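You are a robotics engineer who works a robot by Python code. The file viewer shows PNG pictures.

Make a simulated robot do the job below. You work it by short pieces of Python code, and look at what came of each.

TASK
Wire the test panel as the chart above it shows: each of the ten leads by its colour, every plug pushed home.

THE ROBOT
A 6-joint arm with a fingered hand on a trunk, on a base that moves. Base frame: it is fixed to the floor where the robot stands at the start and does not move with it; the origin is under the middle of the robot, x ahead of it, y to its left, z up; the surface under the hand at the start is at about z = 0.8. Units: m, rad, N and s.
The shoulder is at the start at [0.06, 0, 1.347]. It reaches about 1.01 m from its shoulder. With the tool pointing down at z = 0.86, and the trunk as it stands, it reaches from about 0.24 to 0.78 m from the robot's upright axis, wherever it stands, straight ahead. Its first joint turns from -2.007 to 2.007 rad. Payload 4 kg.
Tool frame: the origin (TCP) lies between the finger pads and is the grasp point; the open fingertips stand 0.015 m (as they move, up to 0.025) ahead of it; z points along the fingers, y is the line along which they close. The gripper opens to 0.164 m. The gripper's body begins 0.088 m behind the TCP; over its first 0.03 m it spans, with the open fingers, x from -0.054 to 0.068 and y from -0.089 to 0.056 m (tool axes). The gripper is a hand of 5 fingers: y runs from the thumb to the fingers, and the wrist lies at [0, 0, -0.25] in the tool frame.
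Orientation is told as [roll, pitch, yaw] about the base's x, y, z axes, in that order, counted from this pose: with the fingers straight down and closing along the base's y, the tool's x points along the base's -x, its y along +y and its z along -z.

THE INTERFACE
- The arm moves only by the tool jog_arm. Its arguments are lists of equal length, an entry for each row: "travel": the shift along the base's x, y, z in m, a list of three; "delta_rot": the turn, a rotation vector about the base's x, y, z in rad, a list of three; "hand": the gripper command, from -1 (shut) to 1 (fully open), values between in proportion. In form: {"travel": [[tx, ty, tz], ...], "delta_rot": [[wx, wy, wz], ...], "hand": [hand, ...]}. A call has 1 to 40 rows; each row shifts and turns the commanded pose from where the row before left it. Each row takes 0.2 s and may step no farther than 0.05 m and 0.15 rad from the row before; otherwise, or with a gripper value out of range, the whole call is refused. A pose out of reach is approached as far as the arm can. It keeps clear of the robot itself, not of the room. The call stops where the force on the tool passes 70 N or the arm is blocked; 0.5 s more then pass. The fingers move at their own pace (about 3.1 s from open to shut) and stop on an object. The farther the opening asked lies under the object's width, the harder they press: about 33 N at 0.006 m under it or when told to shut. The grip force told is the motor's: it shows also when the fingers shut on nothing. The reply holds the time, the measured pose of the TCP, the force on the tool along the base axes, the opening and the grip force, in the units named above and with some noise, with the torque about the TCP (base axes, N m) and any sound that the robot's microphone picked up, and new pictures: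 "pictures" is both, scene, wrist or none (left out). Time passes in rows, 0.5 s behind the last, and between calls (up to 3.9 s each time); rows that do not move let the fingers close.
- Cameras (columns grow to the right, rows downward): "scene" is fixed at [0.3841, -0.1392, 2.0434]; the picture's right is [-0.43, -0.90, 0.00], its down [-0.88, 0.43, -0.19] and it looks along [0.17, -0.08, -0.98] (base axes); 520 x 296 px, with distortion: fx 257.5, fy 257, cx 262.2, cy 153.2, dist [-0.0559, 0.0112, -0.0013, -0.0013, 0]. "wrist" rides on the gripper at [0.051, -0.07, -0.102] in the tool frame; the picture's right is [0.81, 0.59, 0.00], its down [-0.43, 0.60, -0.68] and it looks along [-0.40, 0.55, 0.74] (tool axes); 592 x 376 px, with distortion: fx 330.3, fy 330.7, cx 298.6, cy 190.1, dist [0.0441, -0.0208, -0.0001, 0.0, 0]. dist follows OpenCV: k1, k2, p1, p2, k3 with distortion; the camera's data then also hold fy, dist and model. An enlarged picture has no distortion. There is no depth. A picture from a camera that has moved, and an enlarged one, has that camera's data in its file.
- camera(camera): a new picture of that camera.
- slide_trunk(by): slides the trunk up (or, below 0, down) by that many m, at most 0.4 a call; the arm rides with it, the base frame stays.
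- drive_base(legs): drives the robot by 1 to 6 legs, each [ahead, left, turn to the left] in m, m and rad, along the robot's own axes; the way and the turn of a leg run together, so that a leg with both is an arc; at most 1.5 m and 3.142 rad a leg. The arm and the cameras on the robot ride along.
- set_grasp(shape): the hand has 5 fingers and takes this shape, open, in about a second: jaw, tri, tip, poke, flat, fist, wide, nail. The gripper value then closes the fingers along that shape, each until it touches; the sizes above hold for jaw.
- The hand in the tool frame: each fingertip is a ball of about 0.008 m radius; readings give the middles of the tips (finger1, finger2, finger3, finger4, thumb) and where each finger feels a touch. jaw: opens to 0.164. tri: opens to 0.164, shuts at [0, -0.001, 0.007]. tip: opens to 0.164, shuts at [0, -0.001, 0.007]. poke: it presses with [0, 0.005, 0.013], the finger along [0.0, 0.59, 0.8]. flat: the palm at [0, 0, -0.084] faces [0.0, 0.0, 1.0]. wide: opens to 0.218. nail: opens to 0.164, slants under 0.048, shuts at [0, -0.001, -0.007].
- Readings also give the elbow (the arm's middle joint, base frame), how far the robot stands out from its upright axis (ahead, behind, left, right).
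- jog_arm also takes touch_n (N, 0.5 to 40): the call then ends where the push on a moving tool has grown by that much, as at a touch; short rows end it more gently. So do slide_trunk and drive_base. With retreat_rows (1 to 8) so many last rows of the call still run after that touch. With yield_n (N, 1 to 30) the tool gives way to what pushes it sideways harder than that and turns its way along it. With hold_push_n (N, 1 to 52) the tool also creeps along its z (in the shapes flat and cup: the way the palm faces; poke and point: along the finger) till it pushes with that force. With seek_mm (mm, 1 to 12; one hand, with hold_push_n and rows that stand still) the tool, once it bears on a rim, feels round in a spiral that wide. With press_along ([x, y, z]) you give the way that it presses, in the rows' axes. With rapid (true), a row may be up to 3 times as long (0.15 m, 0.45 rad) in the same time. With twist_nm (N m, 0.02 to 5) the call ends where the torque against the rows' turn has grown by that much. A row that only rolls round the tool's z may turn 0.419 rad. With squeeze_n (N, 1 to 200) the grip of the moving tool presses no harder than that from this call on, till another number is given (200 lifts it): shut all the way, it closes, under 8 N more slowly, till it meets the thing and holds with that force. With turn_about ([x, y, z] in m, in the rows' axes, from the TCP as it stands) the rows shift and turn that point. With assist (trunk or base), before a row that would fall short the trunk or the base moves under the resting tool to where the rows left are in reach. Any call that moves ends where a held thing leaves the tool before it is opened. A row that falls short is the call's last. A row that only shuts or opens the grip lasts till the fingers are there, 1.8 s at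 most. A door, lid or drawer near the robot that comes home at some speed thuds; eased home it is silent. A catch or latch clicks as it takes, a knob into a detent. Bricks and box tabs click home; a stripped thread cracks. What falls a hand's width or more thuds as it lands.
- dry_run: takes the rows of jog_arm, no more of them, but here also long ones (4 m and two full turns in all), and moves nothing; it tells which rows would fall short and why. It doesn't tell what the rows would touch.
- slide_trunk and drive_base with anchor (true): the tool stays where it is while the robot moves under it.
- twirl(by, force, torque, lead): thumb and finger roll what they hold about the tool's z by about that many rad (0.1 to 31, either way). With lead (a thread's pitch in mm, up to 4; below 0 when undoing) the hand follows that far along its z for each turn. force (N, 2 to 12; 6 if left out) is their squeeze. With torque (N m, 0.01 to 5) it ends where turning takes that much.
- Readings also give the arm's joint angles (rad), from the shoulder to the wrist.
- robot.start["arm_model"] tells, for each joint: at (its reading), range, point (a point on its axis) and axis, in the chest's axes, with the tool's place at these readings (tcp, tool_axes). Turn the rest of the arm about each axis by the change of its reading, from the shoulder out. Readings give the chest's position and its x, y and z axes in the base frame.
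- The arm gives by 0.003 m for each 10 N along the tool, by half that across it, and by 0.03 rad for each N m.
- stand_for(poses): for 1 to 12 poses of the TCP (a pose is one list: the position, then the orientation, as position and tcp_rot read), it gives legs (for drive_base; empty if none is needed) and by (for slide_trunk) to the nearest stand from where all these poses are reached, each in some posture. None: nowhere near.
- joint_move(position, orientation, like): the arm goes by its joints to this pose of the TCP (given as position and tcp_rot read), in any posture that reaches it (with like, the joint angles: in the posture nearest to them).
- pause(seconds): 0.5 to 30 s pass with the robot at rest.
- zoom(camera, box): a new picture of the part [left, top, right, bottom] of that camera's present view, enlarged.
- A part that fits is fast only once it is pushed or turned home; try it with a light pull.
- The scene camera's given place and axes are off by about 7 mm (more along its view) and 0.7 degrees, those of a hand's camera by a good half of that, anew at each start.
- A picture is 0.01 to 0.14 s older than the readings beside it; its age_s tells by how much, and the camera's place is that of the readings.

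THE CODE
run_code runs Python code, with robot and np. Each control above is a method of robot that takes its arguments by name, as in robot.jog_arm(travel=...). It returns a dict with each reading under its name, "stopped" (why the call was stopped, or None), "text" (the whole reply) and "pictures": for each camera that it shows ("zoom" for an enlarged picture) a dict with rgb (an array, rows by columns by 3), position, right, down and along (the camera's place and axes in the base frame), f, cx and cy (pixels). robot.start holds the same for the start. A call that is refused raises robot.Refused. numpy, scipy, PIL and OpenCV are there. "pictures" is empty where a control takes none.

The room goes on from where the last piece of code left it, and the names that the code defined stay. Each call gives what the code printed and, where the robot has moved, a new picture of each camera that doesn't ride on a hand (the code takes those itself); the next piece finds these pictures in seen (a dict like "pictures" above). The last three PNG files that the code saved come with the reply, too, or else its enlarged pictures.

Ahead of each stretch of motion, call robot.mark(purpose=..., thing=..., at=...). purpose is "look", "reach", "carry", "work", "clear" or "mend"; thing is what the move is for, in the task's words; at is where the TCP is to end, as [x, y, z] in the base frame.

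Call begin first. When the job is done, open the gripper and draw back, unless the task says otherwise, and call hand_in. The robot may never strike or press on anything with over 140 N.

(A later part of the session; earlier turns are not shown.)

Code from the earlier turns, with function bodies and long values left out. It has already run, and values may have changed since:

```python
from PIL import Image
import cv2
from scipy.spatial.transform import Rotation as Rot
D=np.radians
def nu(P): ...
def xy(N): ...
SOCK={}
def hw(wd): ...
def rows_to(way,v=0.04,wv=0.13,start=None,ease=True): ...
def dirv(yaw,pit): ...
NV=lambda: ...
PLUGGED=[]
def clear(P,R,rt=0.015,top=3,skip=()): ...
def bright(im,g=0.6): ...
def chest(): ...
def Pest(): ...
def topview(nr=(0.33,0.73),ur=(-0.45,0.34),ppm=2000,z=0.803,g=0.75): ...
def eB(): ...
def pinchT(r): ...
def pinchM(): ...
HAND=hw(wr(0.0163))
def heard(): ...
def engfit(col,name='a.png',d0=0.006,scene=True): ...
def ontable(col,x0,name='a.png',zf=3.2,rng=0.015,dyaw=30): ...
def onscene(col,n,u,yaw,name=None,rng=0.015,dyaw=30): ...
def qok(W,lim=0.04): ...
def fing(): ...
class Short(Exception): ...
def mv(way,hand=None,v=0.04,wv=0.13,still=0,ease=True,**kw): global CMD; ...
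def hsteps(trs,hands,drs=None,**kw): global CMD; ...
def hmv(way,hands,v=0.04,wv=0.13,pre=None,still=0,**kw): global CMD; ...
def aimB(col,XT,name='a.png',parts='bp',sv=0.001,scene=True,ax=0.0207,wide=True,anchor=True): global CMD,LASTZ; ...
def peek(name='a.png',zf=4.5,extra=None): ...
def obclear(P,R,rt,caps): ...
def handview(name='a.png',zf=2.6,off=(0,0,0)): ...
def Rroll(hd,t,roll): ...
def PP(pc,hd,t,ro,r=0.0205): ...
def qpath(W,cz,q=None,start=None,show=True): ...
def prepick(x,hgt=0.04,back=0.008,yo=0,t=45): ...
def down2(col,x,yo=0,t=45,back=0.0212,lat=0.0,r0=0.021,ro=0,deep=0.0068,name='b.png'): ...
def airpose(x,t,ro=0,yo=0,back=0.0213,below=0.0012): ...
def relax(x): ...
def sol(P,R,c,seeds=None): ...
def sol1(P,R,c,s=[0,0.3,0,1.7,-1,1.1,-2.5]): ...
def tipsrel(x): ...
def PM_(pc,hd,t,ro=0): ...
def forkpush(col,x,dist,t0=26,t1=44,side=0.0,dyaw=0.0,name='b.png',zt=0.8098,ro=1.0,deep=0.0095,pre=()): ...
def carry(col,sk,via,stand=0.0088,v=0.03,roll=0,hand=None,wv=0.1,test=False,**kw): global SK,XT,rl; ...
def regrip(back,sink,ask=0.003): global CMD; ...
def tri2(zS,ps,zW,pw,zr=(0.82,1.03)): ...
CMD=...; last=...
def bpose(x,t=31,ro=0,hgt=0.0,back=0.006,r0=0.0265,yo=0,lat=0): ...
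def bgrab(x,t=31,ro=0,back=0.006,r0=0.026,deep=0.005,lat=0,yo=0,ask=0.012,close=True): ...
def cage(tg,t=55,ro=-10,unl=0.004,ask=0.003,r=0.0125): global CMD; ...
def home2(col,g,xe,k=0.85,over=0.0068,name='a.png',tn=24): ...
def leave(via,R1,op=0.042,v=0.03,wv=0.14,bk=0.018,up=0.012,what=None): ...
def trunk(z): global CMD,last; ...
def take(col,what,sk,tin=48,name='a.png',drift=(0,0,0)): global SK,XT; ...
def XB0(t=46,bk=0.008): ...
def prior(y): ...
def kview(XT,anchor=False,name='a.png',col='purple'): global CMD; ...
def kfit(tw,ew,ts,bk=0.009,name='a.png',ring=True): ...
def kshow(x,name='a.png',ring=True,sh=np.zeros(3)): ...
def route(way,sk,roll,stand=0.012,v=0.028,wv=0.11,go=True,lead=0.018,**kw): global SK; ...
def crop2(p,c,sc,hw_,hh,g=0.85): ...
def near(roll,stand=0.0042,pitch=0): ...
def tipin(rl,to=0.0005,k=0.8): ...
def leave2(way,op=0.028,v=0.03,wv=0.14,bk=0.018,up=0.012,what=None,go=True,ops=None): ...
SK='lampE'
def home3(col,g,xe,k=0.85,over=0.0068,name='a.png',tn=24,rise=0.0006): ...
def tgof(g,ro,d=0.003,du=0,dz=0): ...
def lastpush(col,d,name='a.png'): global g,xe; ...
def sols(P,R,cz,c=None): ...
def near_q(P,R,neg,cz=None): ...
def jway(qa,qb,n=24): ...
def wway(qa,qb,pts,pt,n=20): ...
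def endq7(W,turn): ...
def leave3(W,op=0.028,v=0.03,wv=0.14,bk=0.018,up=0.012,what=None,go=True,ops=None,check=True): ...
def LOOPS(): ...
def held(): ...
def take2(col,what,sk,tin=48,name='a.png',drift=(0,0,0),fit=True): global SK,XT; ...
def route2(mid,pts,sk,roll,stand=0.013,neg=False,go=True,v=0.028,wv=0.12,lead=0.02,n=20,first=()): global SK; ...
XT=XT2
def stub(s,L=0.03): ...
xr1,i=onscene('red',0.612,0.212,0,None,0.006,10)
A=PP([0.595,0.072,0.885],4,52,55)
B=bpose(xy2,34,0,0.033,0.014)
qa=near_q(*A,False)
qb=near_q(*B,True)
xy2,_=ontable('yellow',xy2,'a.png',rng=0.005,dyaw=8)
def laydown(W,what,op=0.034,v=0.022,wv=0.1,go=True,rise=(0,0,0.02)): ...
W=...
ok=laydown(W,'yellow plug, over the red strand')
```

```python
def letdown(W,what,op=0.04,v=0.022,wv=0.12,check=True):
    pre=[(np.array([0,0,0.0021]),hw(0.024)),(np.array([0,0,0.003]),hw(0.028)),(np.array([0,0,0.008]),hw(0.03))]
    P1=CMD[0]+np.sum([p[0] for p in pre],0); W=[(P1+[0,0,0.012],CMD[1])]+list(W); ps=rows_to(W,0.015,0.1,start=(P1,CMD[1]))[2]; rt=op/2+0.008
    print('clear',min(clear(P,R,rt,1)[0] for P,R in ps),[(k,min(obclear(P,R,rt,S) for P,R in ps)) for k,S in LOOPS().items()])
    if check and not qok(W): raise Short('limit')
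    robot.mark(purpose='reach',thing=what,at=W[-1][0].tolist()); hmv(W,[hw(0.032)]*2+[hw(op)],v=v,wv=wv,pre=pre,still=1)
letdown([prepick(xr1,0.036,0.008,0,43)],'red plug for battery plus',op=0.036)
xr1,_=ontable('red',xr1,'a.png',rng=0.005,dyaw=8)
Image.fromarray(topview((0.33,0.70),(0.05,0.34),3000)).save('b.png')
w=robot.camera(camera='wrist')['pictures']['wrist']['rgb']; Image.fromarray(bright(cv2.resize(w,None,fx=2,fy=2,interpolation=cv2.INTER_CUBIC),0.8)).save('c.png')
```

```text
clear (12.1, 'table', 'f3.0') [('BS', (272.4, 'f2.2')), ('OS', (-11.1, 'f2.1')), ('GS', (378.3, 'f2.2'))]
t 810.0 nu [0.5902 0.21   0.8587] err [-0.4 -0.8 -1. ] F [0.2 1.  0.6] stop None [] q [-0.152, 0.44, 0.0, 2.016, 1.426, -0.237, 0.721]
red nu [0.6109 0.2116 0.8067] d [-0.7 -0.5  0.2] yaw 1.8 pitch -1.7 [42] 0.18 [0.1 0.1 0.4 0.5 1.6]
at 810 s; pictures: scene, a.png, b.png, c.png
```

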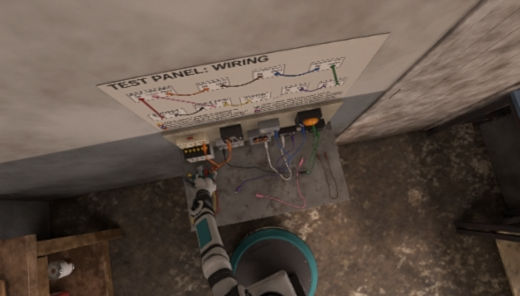

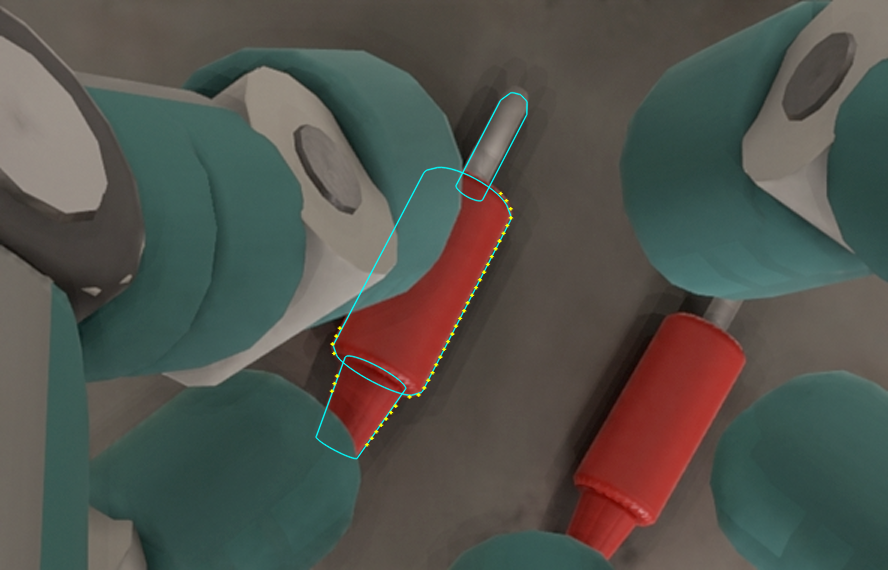

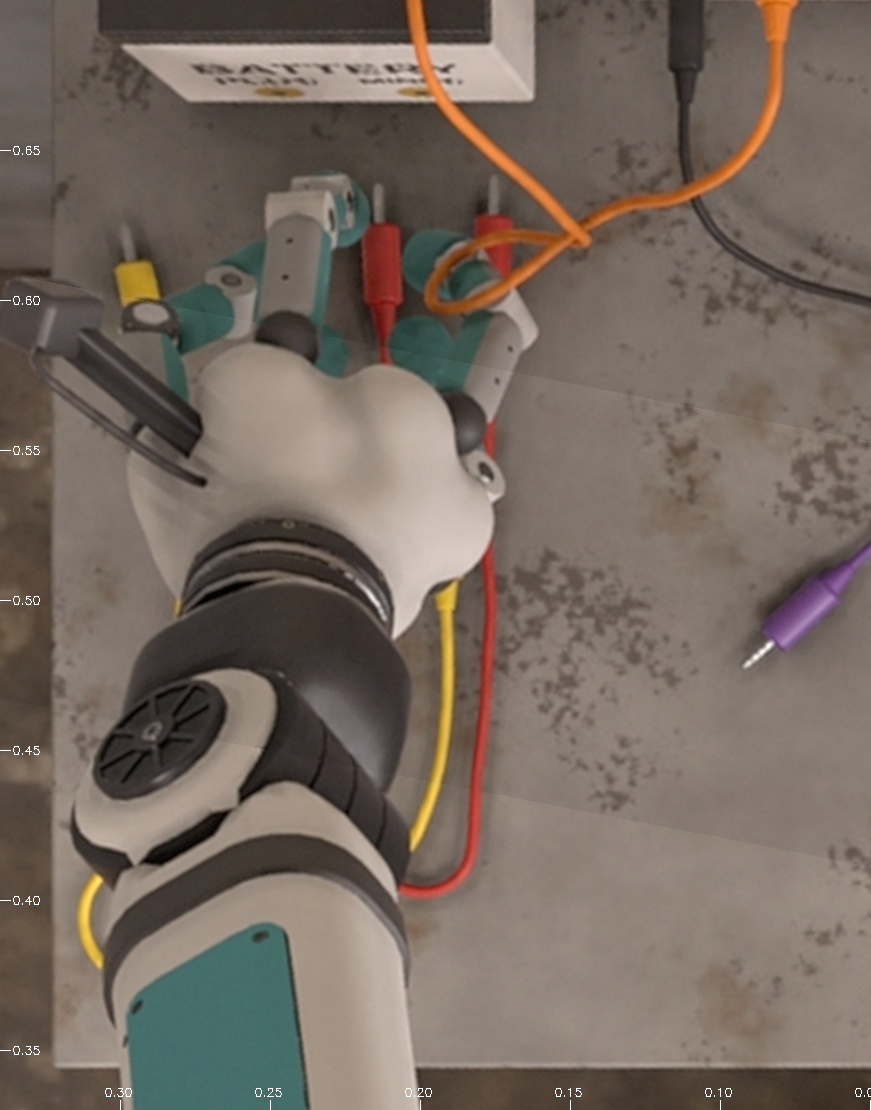

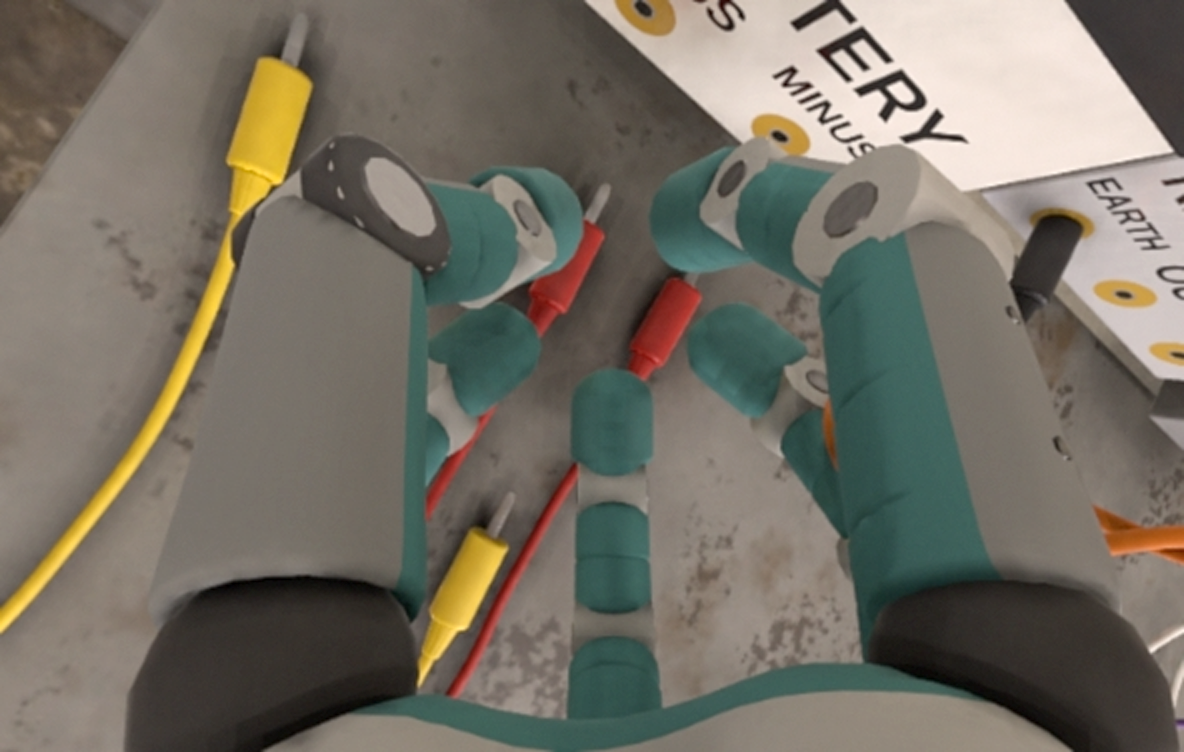

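```python
ok,x2=down2('red',xr1,t=43,back=0.0205,deep=0.0088); tipsrel(x2)
t=last['touch']
if ok and last['contact_force'][2]>8 and t[2] is not None and t[3] is not None:
    ok=take2('red','red plug to battery plus','bat+',drift=(-0.004,0.004,0))
```

```text
t 812.7 nu [0.5959 0.2112 0.8208] F [-4.3  0.  13.3] stop None []
r [20.1 20.7 17.9 17.6 21.8] z [6.1 7.  4.8 4.7 7.3] pair gap 23.0 w 0.0255 g 0.0 touch(fwd,left,up) 3:[ -1.  -11.4  -7.2] 4:[-0.7 11.8 -7.4]
red nu [0.6105 0.2113 0.8068] d [-0.4 -0.4  0.1] yaw 1.9 pitch -2.3 [30] 0.33 [0.1 0.2 0.4 0.7 1.5]
rel [-21.3   0.4   1.3] Fz 13.3
1 [ 3.2  1.  23.3] z 830.0
2 [ -5.6 -19.3  13. ] z 820.0
3 [-21.4 -11.1   0.3] z 807.9
4 [-21.3  11.9   0.7] z 808.3
5 [-5.3 21.1 13.2] z 820.2
t 813.8 nu [0.597  0.2121 0.8167] F [-2.8  0.4  8.7] stop None []
r [ 8.7 12.  11.4  9.9 12.3] z [4.  6.3 4.8 5.  7.2] pair gap 16.5 w 0.0096 g 7.5 touch(fwd,left,up) 3:[ 3.  -4.9 -1.1]
t 815.4 nu [0.5924 0.2157 0.8331] F [-0.2 -0.3 -0.8] stop None []
r [ 8.1 11.6 11.4  9.3 10.9] z [3.8 6.2 4.8 4.9 6.1] pair gap 15.2 w 0.0085 g 8.1 touch(fwd,left,up) 3:[ 2.6 -4.6 -0.1] 4:[ 2.7  7.5 -0. ]
held: yaw 3.0 pitch -2.2 pinch [-19.3  -0.6   1.8] [37, 47] 0.3 [0.2 0.3 0.7 0.4 0.7] [ 0.9 -0.7  0. ]
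in-hand pitch 45.1
at 816 s; pictures: scene, b.png, a.png
```

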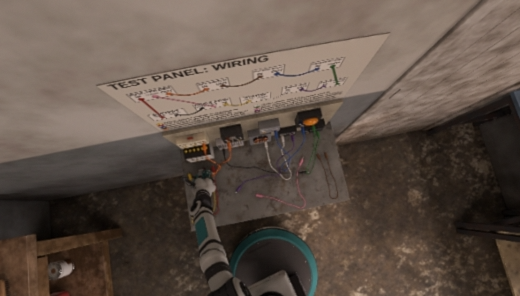

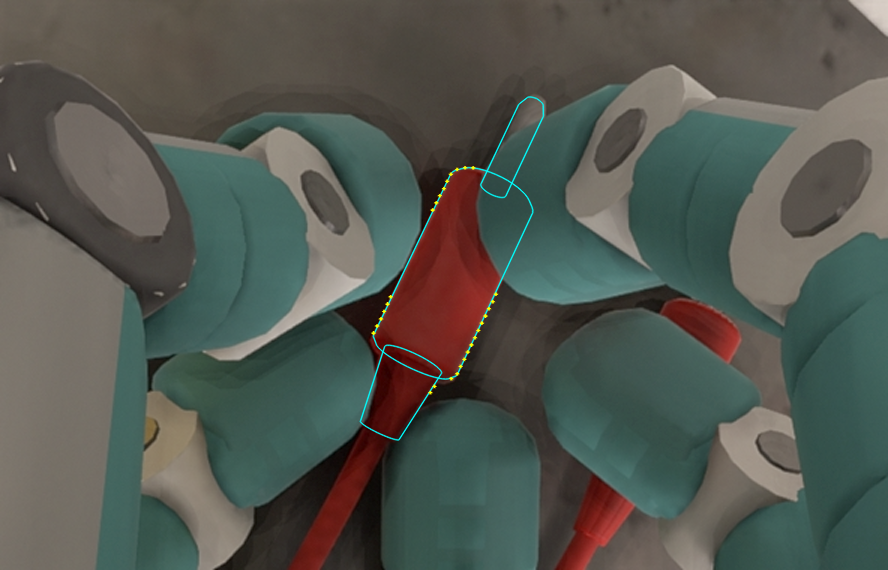

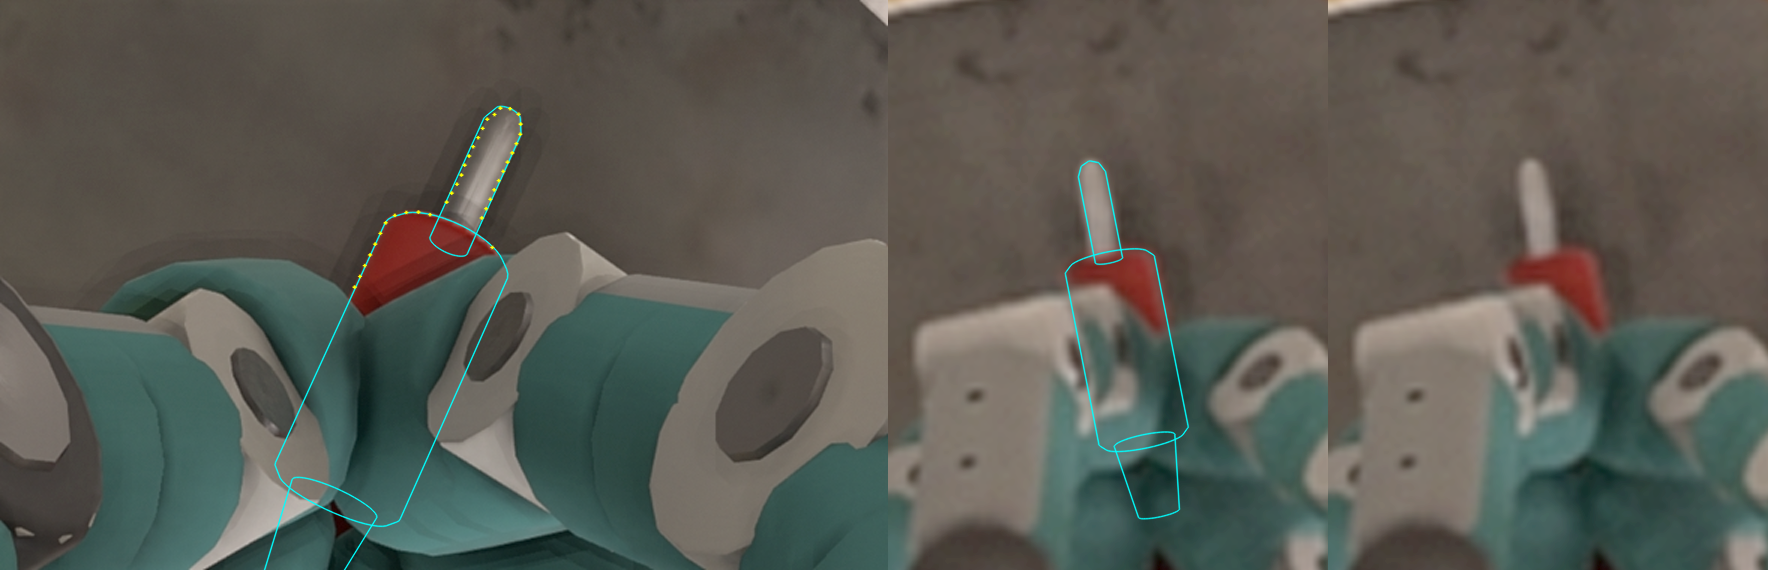

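```python
ok=route([],'bat+',0,stand=0.009,v=0.012,lead=0.012)
if ok: XT,rl=aimB('red',XT)
```

```text
clear (27.4, 'bat', 'f1.1') blue (326.6, 'f2.2') orange (4.1, 'f2.2') in [(13.9, 'bat', 'f1.1'), (33.5, 'table', 'f3.0')]
t 819.1 nu [0.6109 0.2382 0.8551] err [ 1.5 -0.1  0.7] F [ 0.6 -0.3 -1.2] stop None []
r [ 8.1 11.6 11.4  9.3 10.9] z [3.8 6.2 4.8 4.9 6.1] pair gap 15.2 w 0.0085 g 7.5 touch(fwd,left,up) 3:[ 3.1 -4.9 -0.2] 4:[ 2.7  7.4 -1.2]
cands [(np.float64(35.5), [-0.7, -0.1]), (np.float64(35.5), [-0.7, -0.1]), (np.float64(35.4), [-0.8, -0.3]), (np.float64(35.4), [-0.8, -0.4]), (np.float64(35.4), [-0.9, -0.3])]
ring [-1.3 -1.4 -0.2] 96 scene [-0.1 -0.1 -0. ] 0.92 | ball rel [-5.8  0.1 -2.1] yaw -0.7 pitch 0.8 pinch [-20.6   0.1   5. ] [38, 50] 0.22 [0.1 0.2 0.4 0.3 0.8] sh [ 0.1 -0.1  0. ]
at 819 s; pictures: scene, a.png
```

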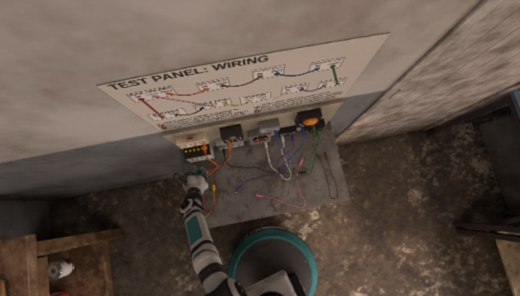

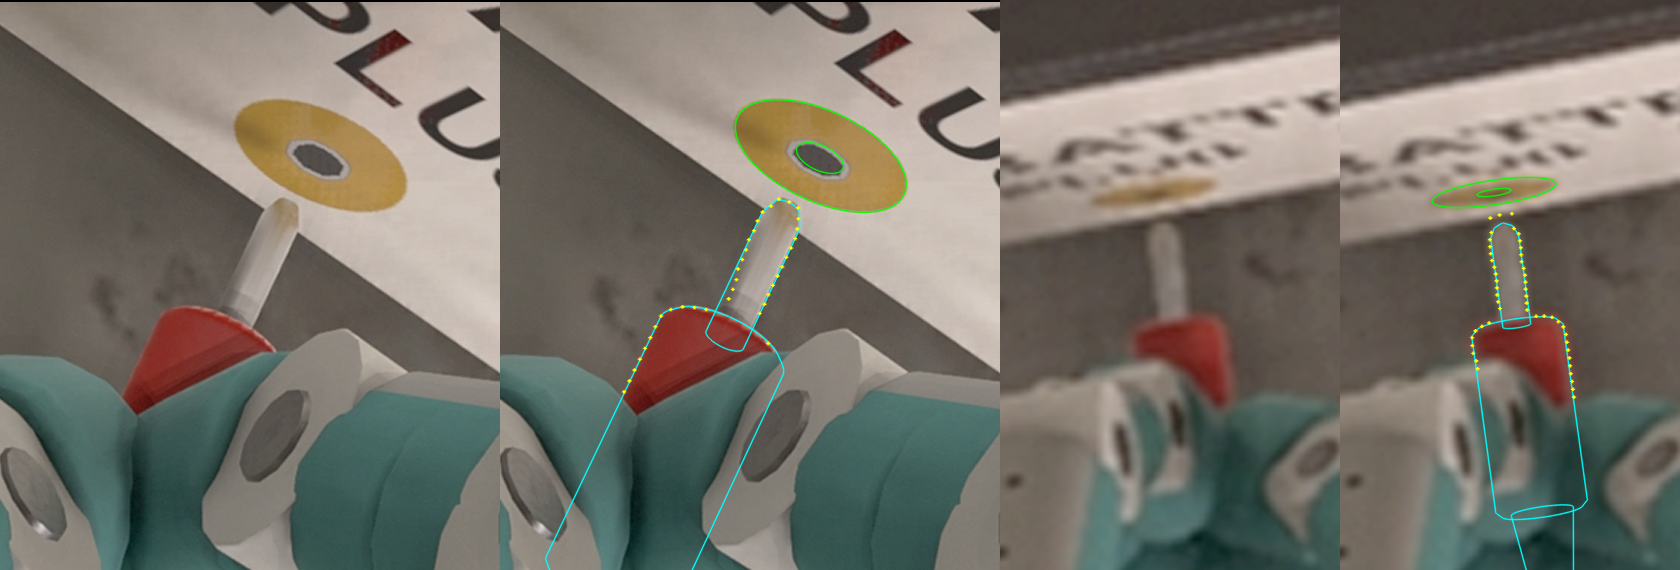

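```python
robot.mark(purpose='work',thing='red plug into battery plus',at=(CMD[0]+NV()*0.02).tolist())
mv([(CMD[0]+xy([0.0023,0,0.0021]),CMD[1])],v=0.0032,ease=False); XT,rl=aimB('red',XT,wide=False,sv=0.003)
```

```text
t 819.9 nu [0.6127 0.238  0.8565] err [-0.9 -1.7 -0.5] F [-0.2  0.9  0.2] stop None []
cands [(np.float64(36.9), [-0.3, 1.5])]
ring [ 0.3 -0.8  0.5] 87 scene [-0.4 -0.  -0.1] 0.91 | ball rel [-3.9  0.  -1. ] yaw -0.5 pitch 2.5 pinch [-20.7   0.5   6.6] [38, 51] 0.19 [0.1 0.2 0.4 0.3 0.8] sh [ 0.1 -0.   0. ]
at 820 s; pictures: scene, a.png
```

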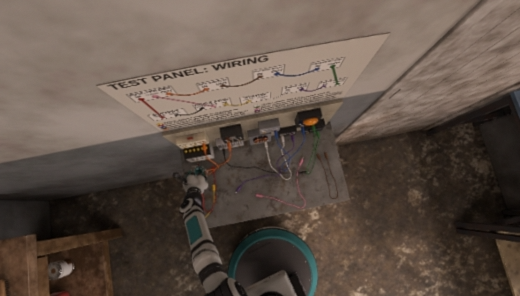

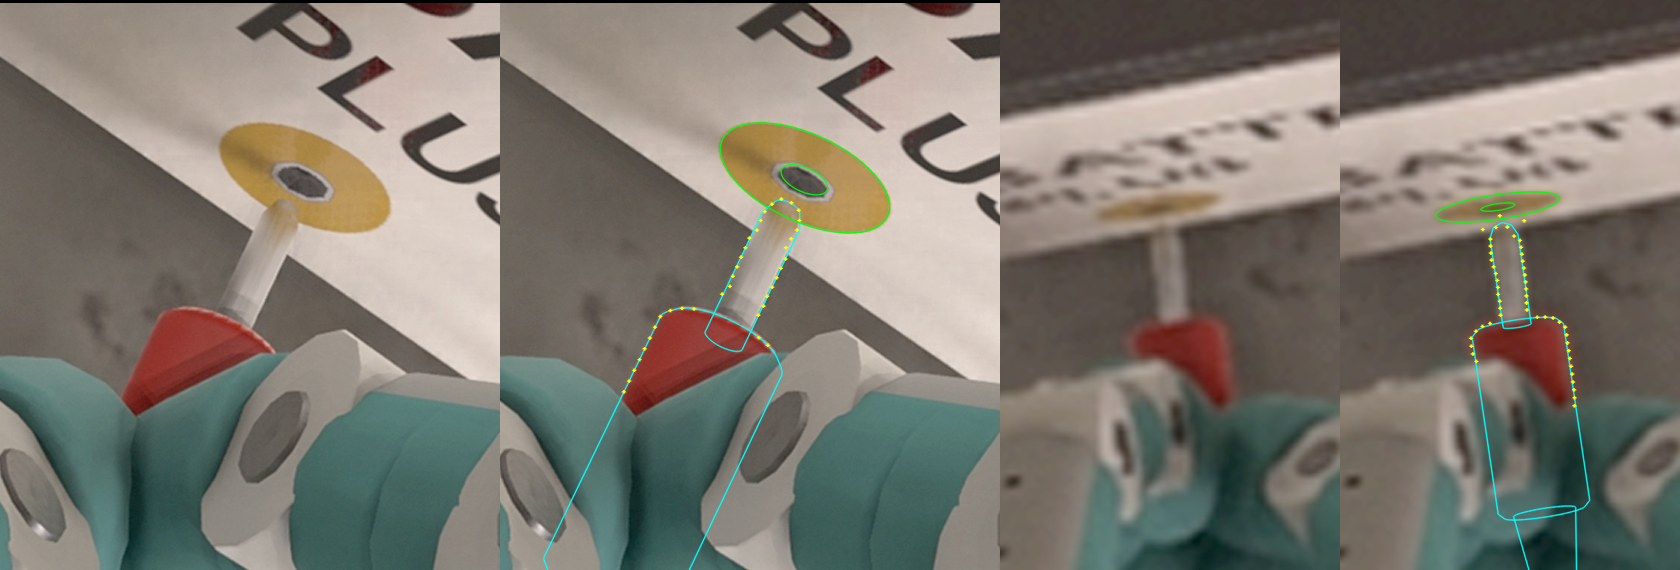

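```python
tipin(rl,k=0.8); peek('a.png'); print(nu(np.array(last['contact_force'])))
```

```text
t 823.3 nu [0.6167 0.2386 0.8559] err [-0.7 -1.2 -1.1] F [-0.1 -0.4 -0.5] stop None []
r [ 8.1 11.6 11.4  9.3 10.9] z [3.8 6.2 4.8 4.9 6.1] pair gap 15.2 w 0.0085 g 7.8 touch(fwd,left,up) 3:[ 2.4 -4.8 -0.5] 4:[ 3.   7.  -0.2]
[-0.0944 -0.4371 -0.5   ]
at 824 s; pictures: scene, a.png
```

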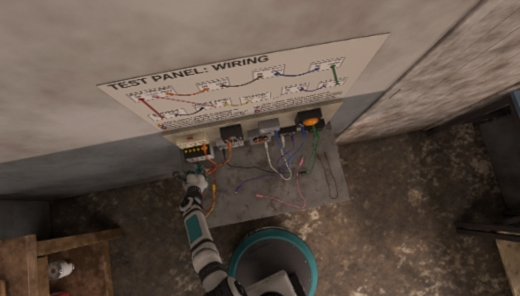

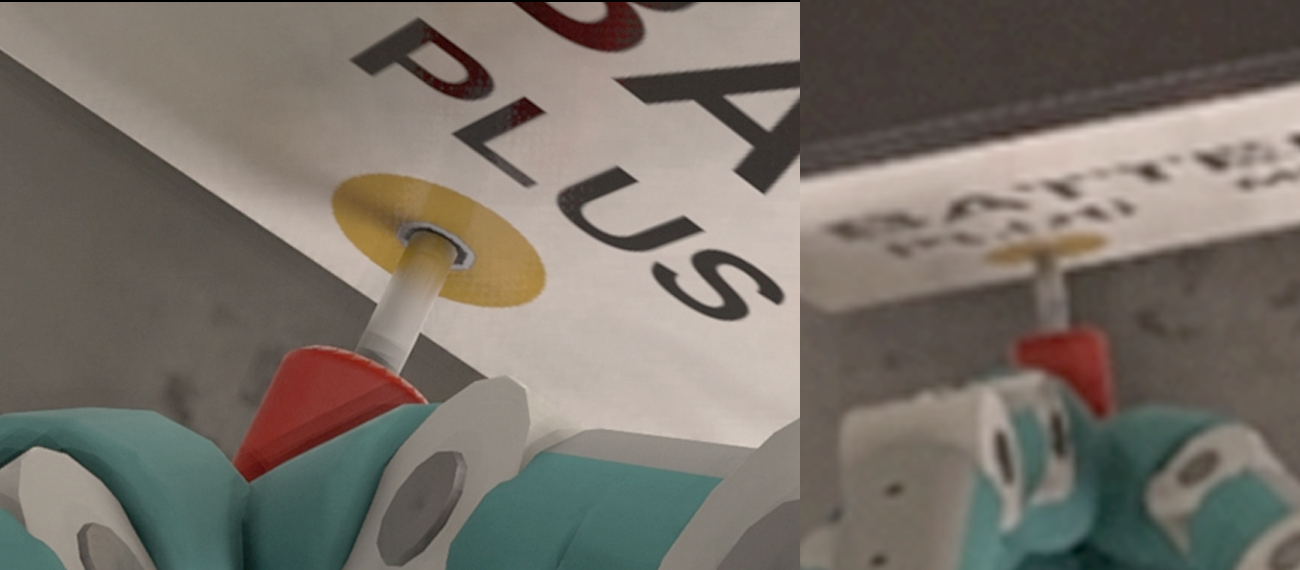

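```python
def cage2(d=0.0065,fwd=0.0008,t=55,ro=0,unl=0.004,ask=0.003,r=0.0125,side=0.0):
    """five-tip grip, placed from where the two tips hold the sleeve now"""
    Pm=Pest()[0]+CMD[1]@pinchM(); R=Rroll(0,t,ro); P=Pm+xy([fwd,d*np.sin(D(ro))+side,-d*np.cos(D(ro))])-R@pinchT(r); P1=CMD[0]-NV()*unl
    print('clear',clear(P,R,0.0175,2),[(k,obclear(P,R,0.0175,S)[0]) for k,S in LOOPS().items()])
    tr=[-NV()*unl*0.6,-NV()*unl*0.4]; dr=[[0,0,0]]*2; hs=[HAND,hw(0.019)]
    t2,d2,ps=rows_to([(P,R)],0.003,0.07,start=(P1,CMD[1]),ease=False); tr+=t2+[[0,0,0]]*2; dr+=d2+[[0,0,0]]*2; hs+=[hw(0.019)]*len(t2)+[hw(ask)]*2
    hsteps(tr,hs,dr,squeeze_n=8); fing(); return held()
def home3(col,g,xe,k=0.6,over=0.0072,name='a.png',tn=24,rise=0.0018,right=0.0007):
    a=dirv(*xe[3:5]); rv=np.cross(a,NV())*k; Rr=Rot.from_rotvec(rv).as_matrix(); P1=SOCK[SK]+Rr@(CMD[0]-SOCK[SK]); R1=Rr@CMD[1]
    up_=-(CMD[1]@eB()); up_=up_-NV()*(up_@NV()); up_/=np.linalg.norm(up_); rt_=np.cross(NV(),up_)
    mv([(P1+NV()*0.001,R1),(P1+NV()*(g+over)+up_*rise+rt_*right,R1)],v=0.003,wv=0.03,ease=False,touch_n=tn); fing(); sn=bool(heard())
    F=nu(np.array(last['contact_force']))
    if not sn and not last['stopped'] and -F[0]>10:
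        mv([(CMD[0]+xy([0,F[1],F[2]])*0.0004+NV()*0.0021,CMD[1])],v=0.003,ease=False); fing(); sn=bool(heard())
    if sn:
        F=-nu(last['contact_force'])[0]; mv([(CMD[0]-NV()*(F*0.00045+0.004)+[0,0,F*0.00004],CMD[1])],v=0.005,ease=False); fing()
    g,xe=engfit(col,name,0.0005 if sn else 0.004)
    if sn and g<0.0013 and SK not in PLUGGED: PLUGGED.append(SK)
    return sn,g,xe
print(nu(np.cross(NV(),[0,0,1])))
mv([(CMD[0]+NV()*0.0068,CMD[1])],v=0.0023,ease=False); fing()
g,xe=engfit('red','b.png',0.007)
if g<0.009 and held():
    cage2(ro=0); g,xe=engfit('red','a.png',g)
```

```text
[-0. -1.  0.]
t 826.5 nu [0.6229 0.2389 0.8563] err [-1.  -0.5 -0.3] F [-4.8  0.5 -0.3] stop None []
r [ 8.1 11.6 10.9 10.1 10.9] z [3.8 6.2 5.  6.9 6.1] pair gap 15.6 w 0.0086 g 8.4 touch(fwd,left,up) 3:[ 2.  -4.9 -1.2] 4:[ 1.6  5.3 -0.7]
gap 6.7 yaw -1.7 pitch 3.4 pinch rel [-38.4   1.9   2.5] ring [-0.3 -1.2  0.3] 85 [11, 20] [0.2 0.3 0.5 0.9 1.7]
clear [(12.9, 'bat', 'f1.0'), (25.3, 'table', 'f3.1')] [('BS', 324.1), ('OS', 27.0), ('GS', 435.0)]
t 831.7 nu [0.6229 0.2364 0.8534] F [-0.5  0.2  0.8] stop None []
r [ 8.4  8.  13.3 14.9  8.9] z [10.4  6.9  5.2  6.3  5.4] pair gap 17.6 w 0.0038 g 8.0 touch(fwd,left,up) 3:[ 2.  -3.9  1.6] 4:[1.8 3.3 1.3]
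gap 6.7 yaw 0.1 pitch 3.2 pinch rel [-38.4   1.4  -3.1] ring [-1.  -1.6  0. ] 55 [8, 14] [0.2 0.3 0.6 1.2 2. ]
at 832 s; pictures: scene, b.png, a.png
```

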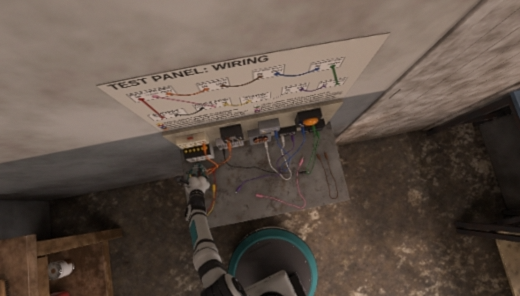

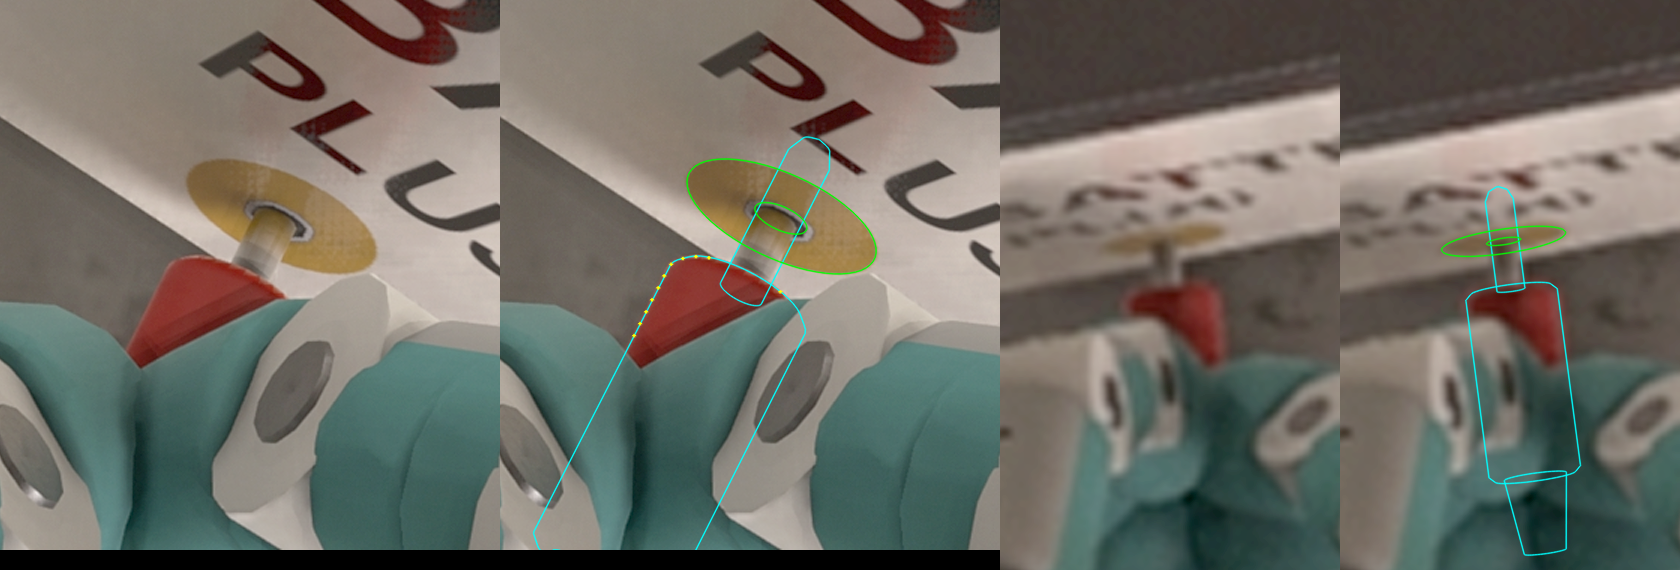

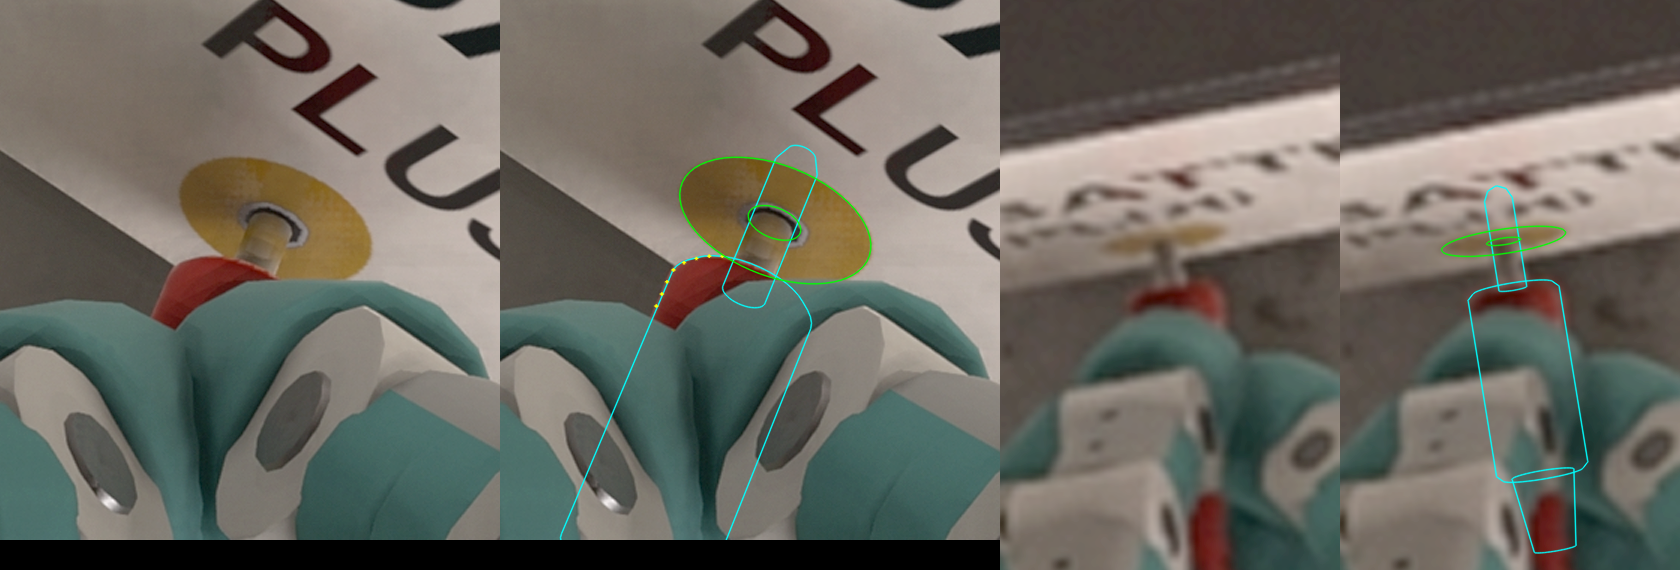

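```python
sn,g,xe=home3('red',g,xe); print(sn,PLUGGED)
```

```text
t 833.2 nu [0.6322 0.2367 0.8567] err [-5.   1.   0.2] F [-12.7  -1.3   0.6] stop None ['heard: snap']
r [ 8.2  9.1 12.4 15.1  7.5] z [8.9 7.3 4.3 6.9 5.7] pair gap 18.9 w 0.0043 g 8.0 touch(fwd,left,up) 2:[ 9.4 -5.3  3.7] 3:[ 3.8 -6.8  0.3] 4:[2.4 4.3 0.4]
t 834.1 nu [0.6287 0.2353 0.8577] err [ 1.3 -0.5  0.7] F [ 2.9  0.3 -0.6] stop None []
r [ 8.2  9.1 12.4 15.1  7.5] z [8.9 7.3 4.3 6.9 5.7] pair gap 18.9 w 0.0036 g 7.7 touch(fwd,left,up) 4:[2.8 4.7 0.2]
gap -0.1 yaw 2.4 pitch -1.1 pinch rel [-32.5   0.1   1.9] ring [-1.1 -1.8  0.1] 30 [11, 14] [0.2 0.3 0.5 1.6 2.4]
True ['coilE', 'spaI', 'lampI', 'flaO', 'keyI', 'fusO', 'staP', 'spaO', 'lampE', 'regE', 'bat+']
at 834 s; pictures: scene, a.png
```

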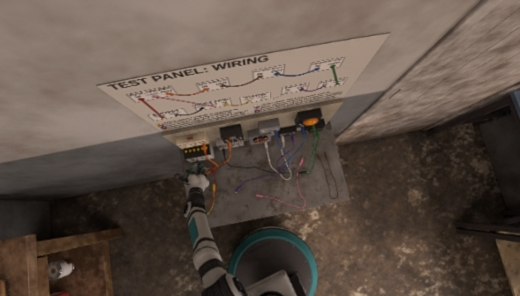

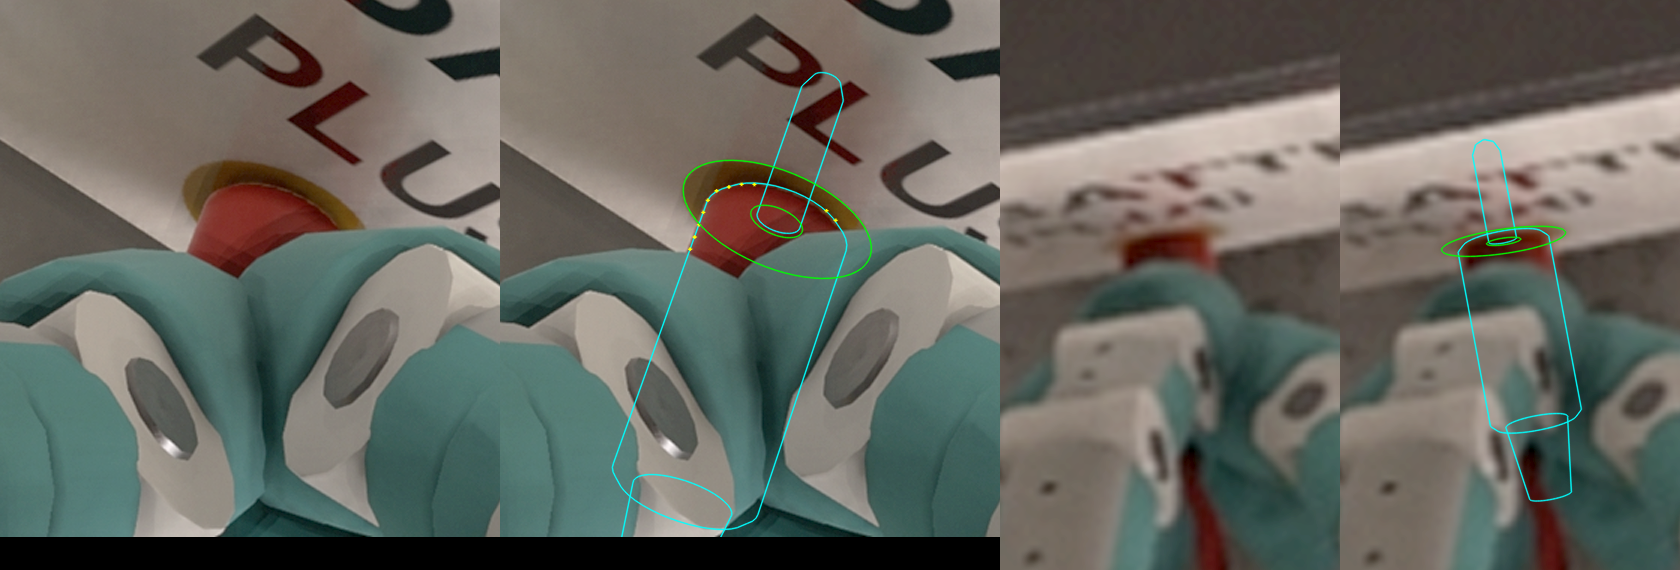

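```python
xr2,i=onscene('red',0.614,0.175,-1,None,0.006,10)
W=[PP([0.578,0.222,0.865],0,48,0),prepick(xr2,0.033,0.008,0,43)]
leave3(W,op=0.034,what='red plug for fuse box IN',v=0.02)
xr2,_=ontable('red',xr2,'a.png',rng=0.005,dyaw=8)
Image.fromarray(topview((0.33,0.70),(0.05,0.34),3000)).save('b.png')
w=robot.camera(camera='wrist')['pictures']['wrist']['rgb']; Image.fromarray(bright(cv2.resize(w,None,fx=2,fy=2,interpolation=cv2.INTER_CUBIC),0.8)).save('c.png')
```

```text
red nu [0.6143 0.1751 0.8065] yaw -0.6 [69] 0.56 [0.2 0.1 0.4 0.5 1.7]
clear (21.6, 'bat', 'f1.0') [('BS', (254.2, 'f2.2')), ('OS', (-9.9, 'f2.1')), ('GS', (364.5, 'f2.2'))]
t 836.8 nu [0.592  0.1762 0.8569] err [-1.2  0.9  0.1] F [-0.1 -0.   0.7] stop None [] q [-0.106, 0.431, 0.0, 2.037, 1.401, -0.25, 0.763]
red nu [0.614  0.1739 0.8067] d [-0.3 -1.2  0.2] yaw -1.9 pitch -1.7 [46] 0.14 [0.1 0.2 0.4 0.5 1.6]
at 837 s; pictures: scene, a.png, b.png, c.png
```

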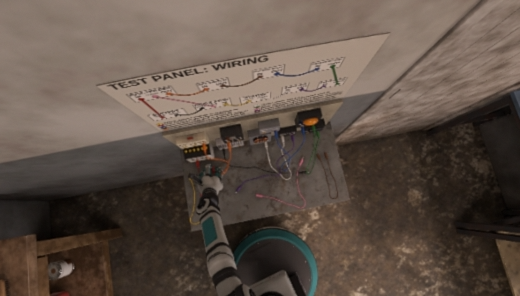

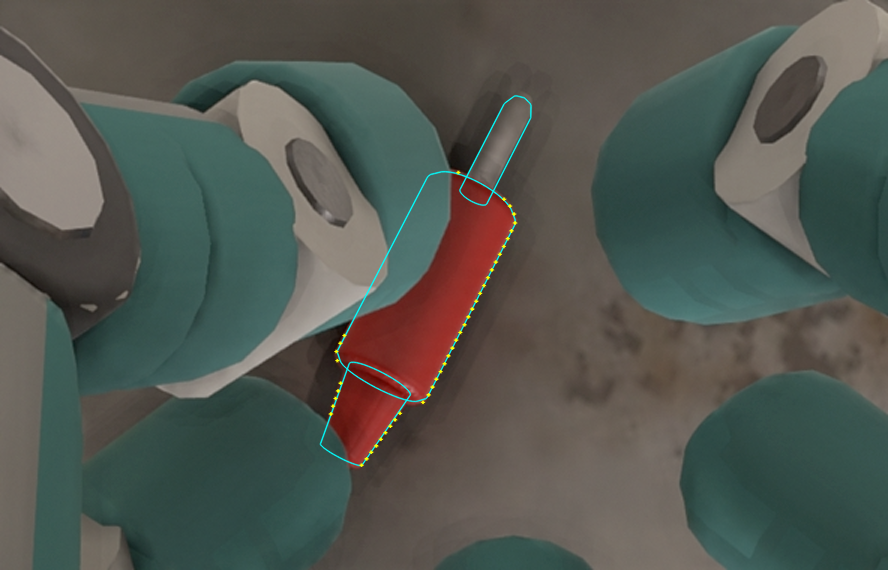

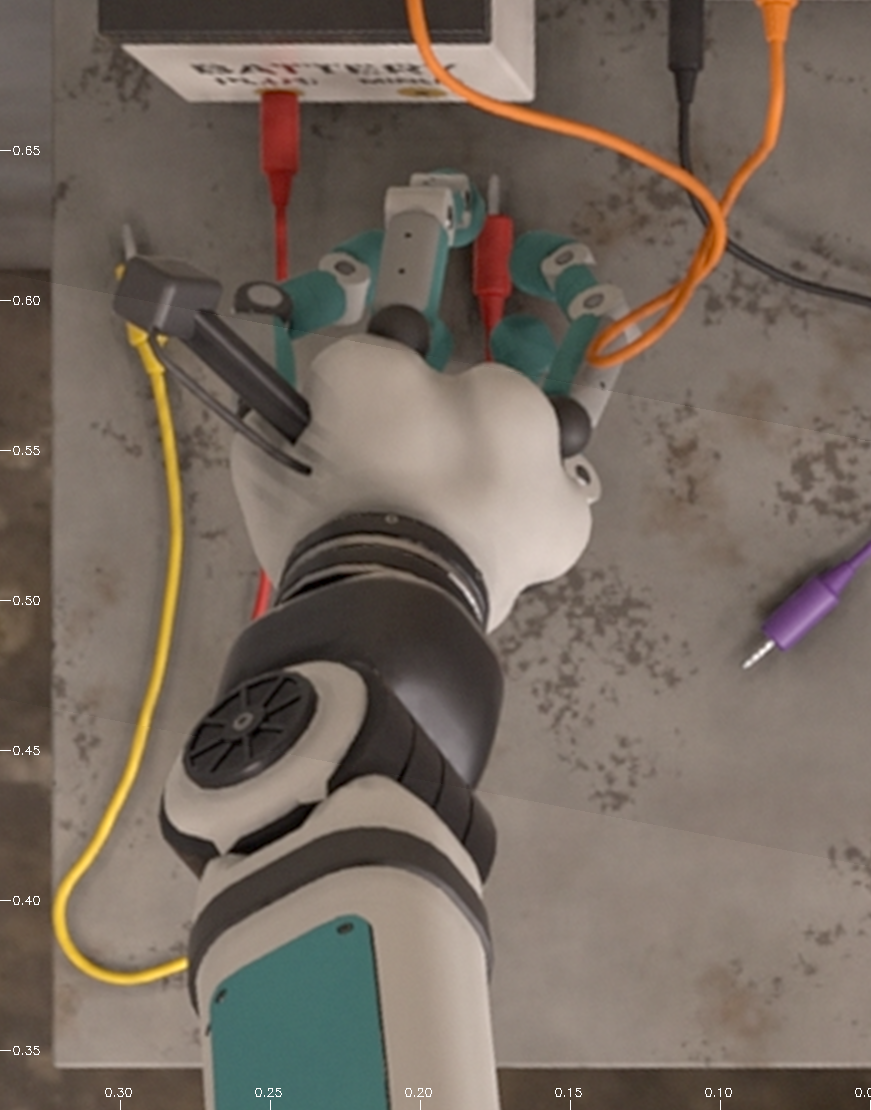

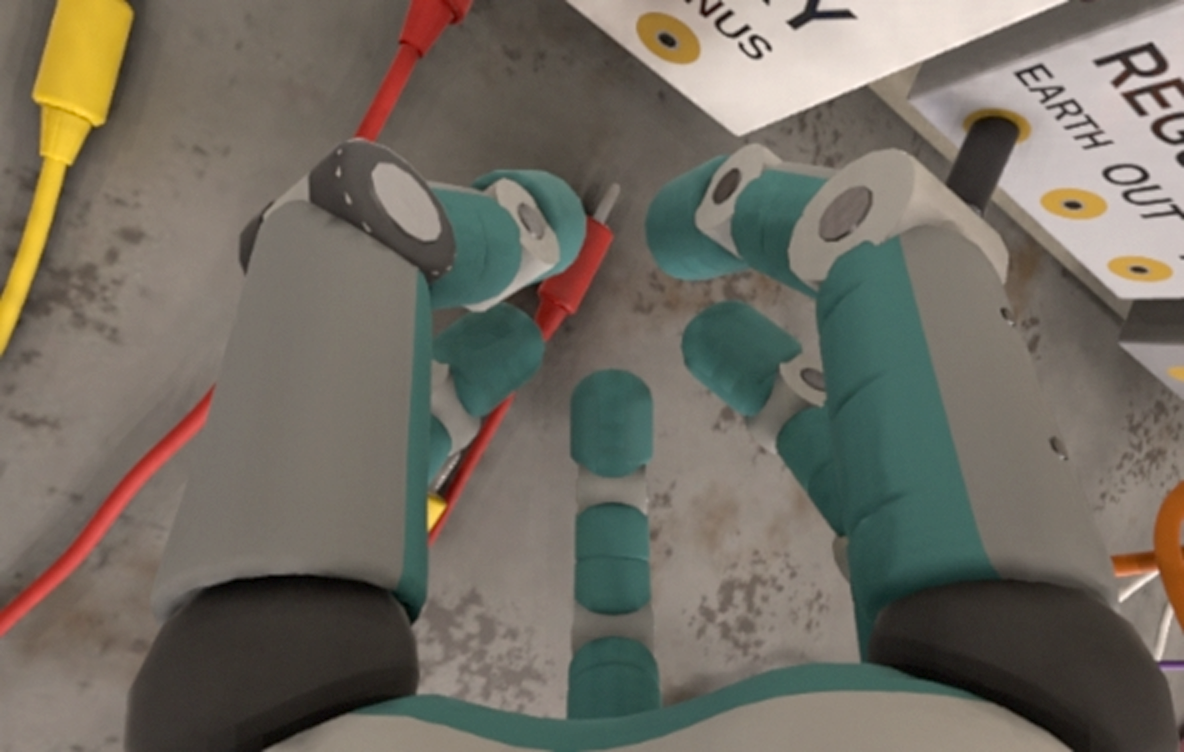

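```python
ok,x2=down2('red',xr2,t=43,back=0.0202,deep=0.0085); tipsrel(x2)
t=last['touch']
if ok and last['contact_force'][2]>8 and t[2] is not None and t[3] is not None:
    ok=take2('red','red plug to fuse box IN','fusI',drift=(-0.006,0.002,0))
```

```text
t 839.4 nu [0.6012 0.1744 0.8206] F [-1.9  1.7 12.3] stop None []
r [20.6 21.6 17.  18.3 21.6] z [6.8 6.9 4.9 4.1 6.9] pair gap 23.4 w 0.0248 g 0.1 touch(fwd,left,up) 3:[ -1.1 -12.4  -9.4] 4:[-0.8 10.9 -9. ]
red nu [0.6146 0.1744 0.8065] d [ 0.7  0.4 -0.1] yaw -1.8 pitch -1.3 [28] 0.26 [0.1 0.2 0.4 0.7 1.5]
rel [-20.    0.8   1.8] Fz 12.3
1 [ 5.8 -0.3 23.2] z 829.6
2 [ -4.4 -21.   13.2] z 819.9
3 [-19.8 -10.9   1. ] z 808.0
4 [-20.3  12.4   1.6] z 808.6
5 [-4.4 20.3 13.1] z 819.8
t 840.5 nu [0.6007 0.1741 0.8169] F [-2.6  1.   7.7] stop None []
r [ 9.3 11.2 11.1 10.7 10.5] z [3.5 6.5 5.5 4.1 6.6] pair gap 17.0 w 0.0093 g 8.3 touch(fwd,left,up) 3:[ 2.5 -5.2 -0.2]
t 842.2 nu [0.5959 0.1768 0.8346] F [-0.1 -0.3 -0.4] stop None []
r [ 9.5 11.2 11.5 10.  10.5] z [4.  6.5 5.2 6.4 6.6] pair gap 15.3 w 0.0083 g 8.4 touch(fwd,left,up) 3:[ 2.1 -4.4  0.1] 4:[1.7 6.4 0.6]
held: yaw -1.2 pitch -1.7 pinch [-18.   -0.1   1.2] [36, 46] 0.38 [0.2 0.3 0.7 0.4 0.8] [ 1.  -0.4  0.1]
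in-hand pitch 44.5
at 842 s; pictures: scene, b.png, a.png
```

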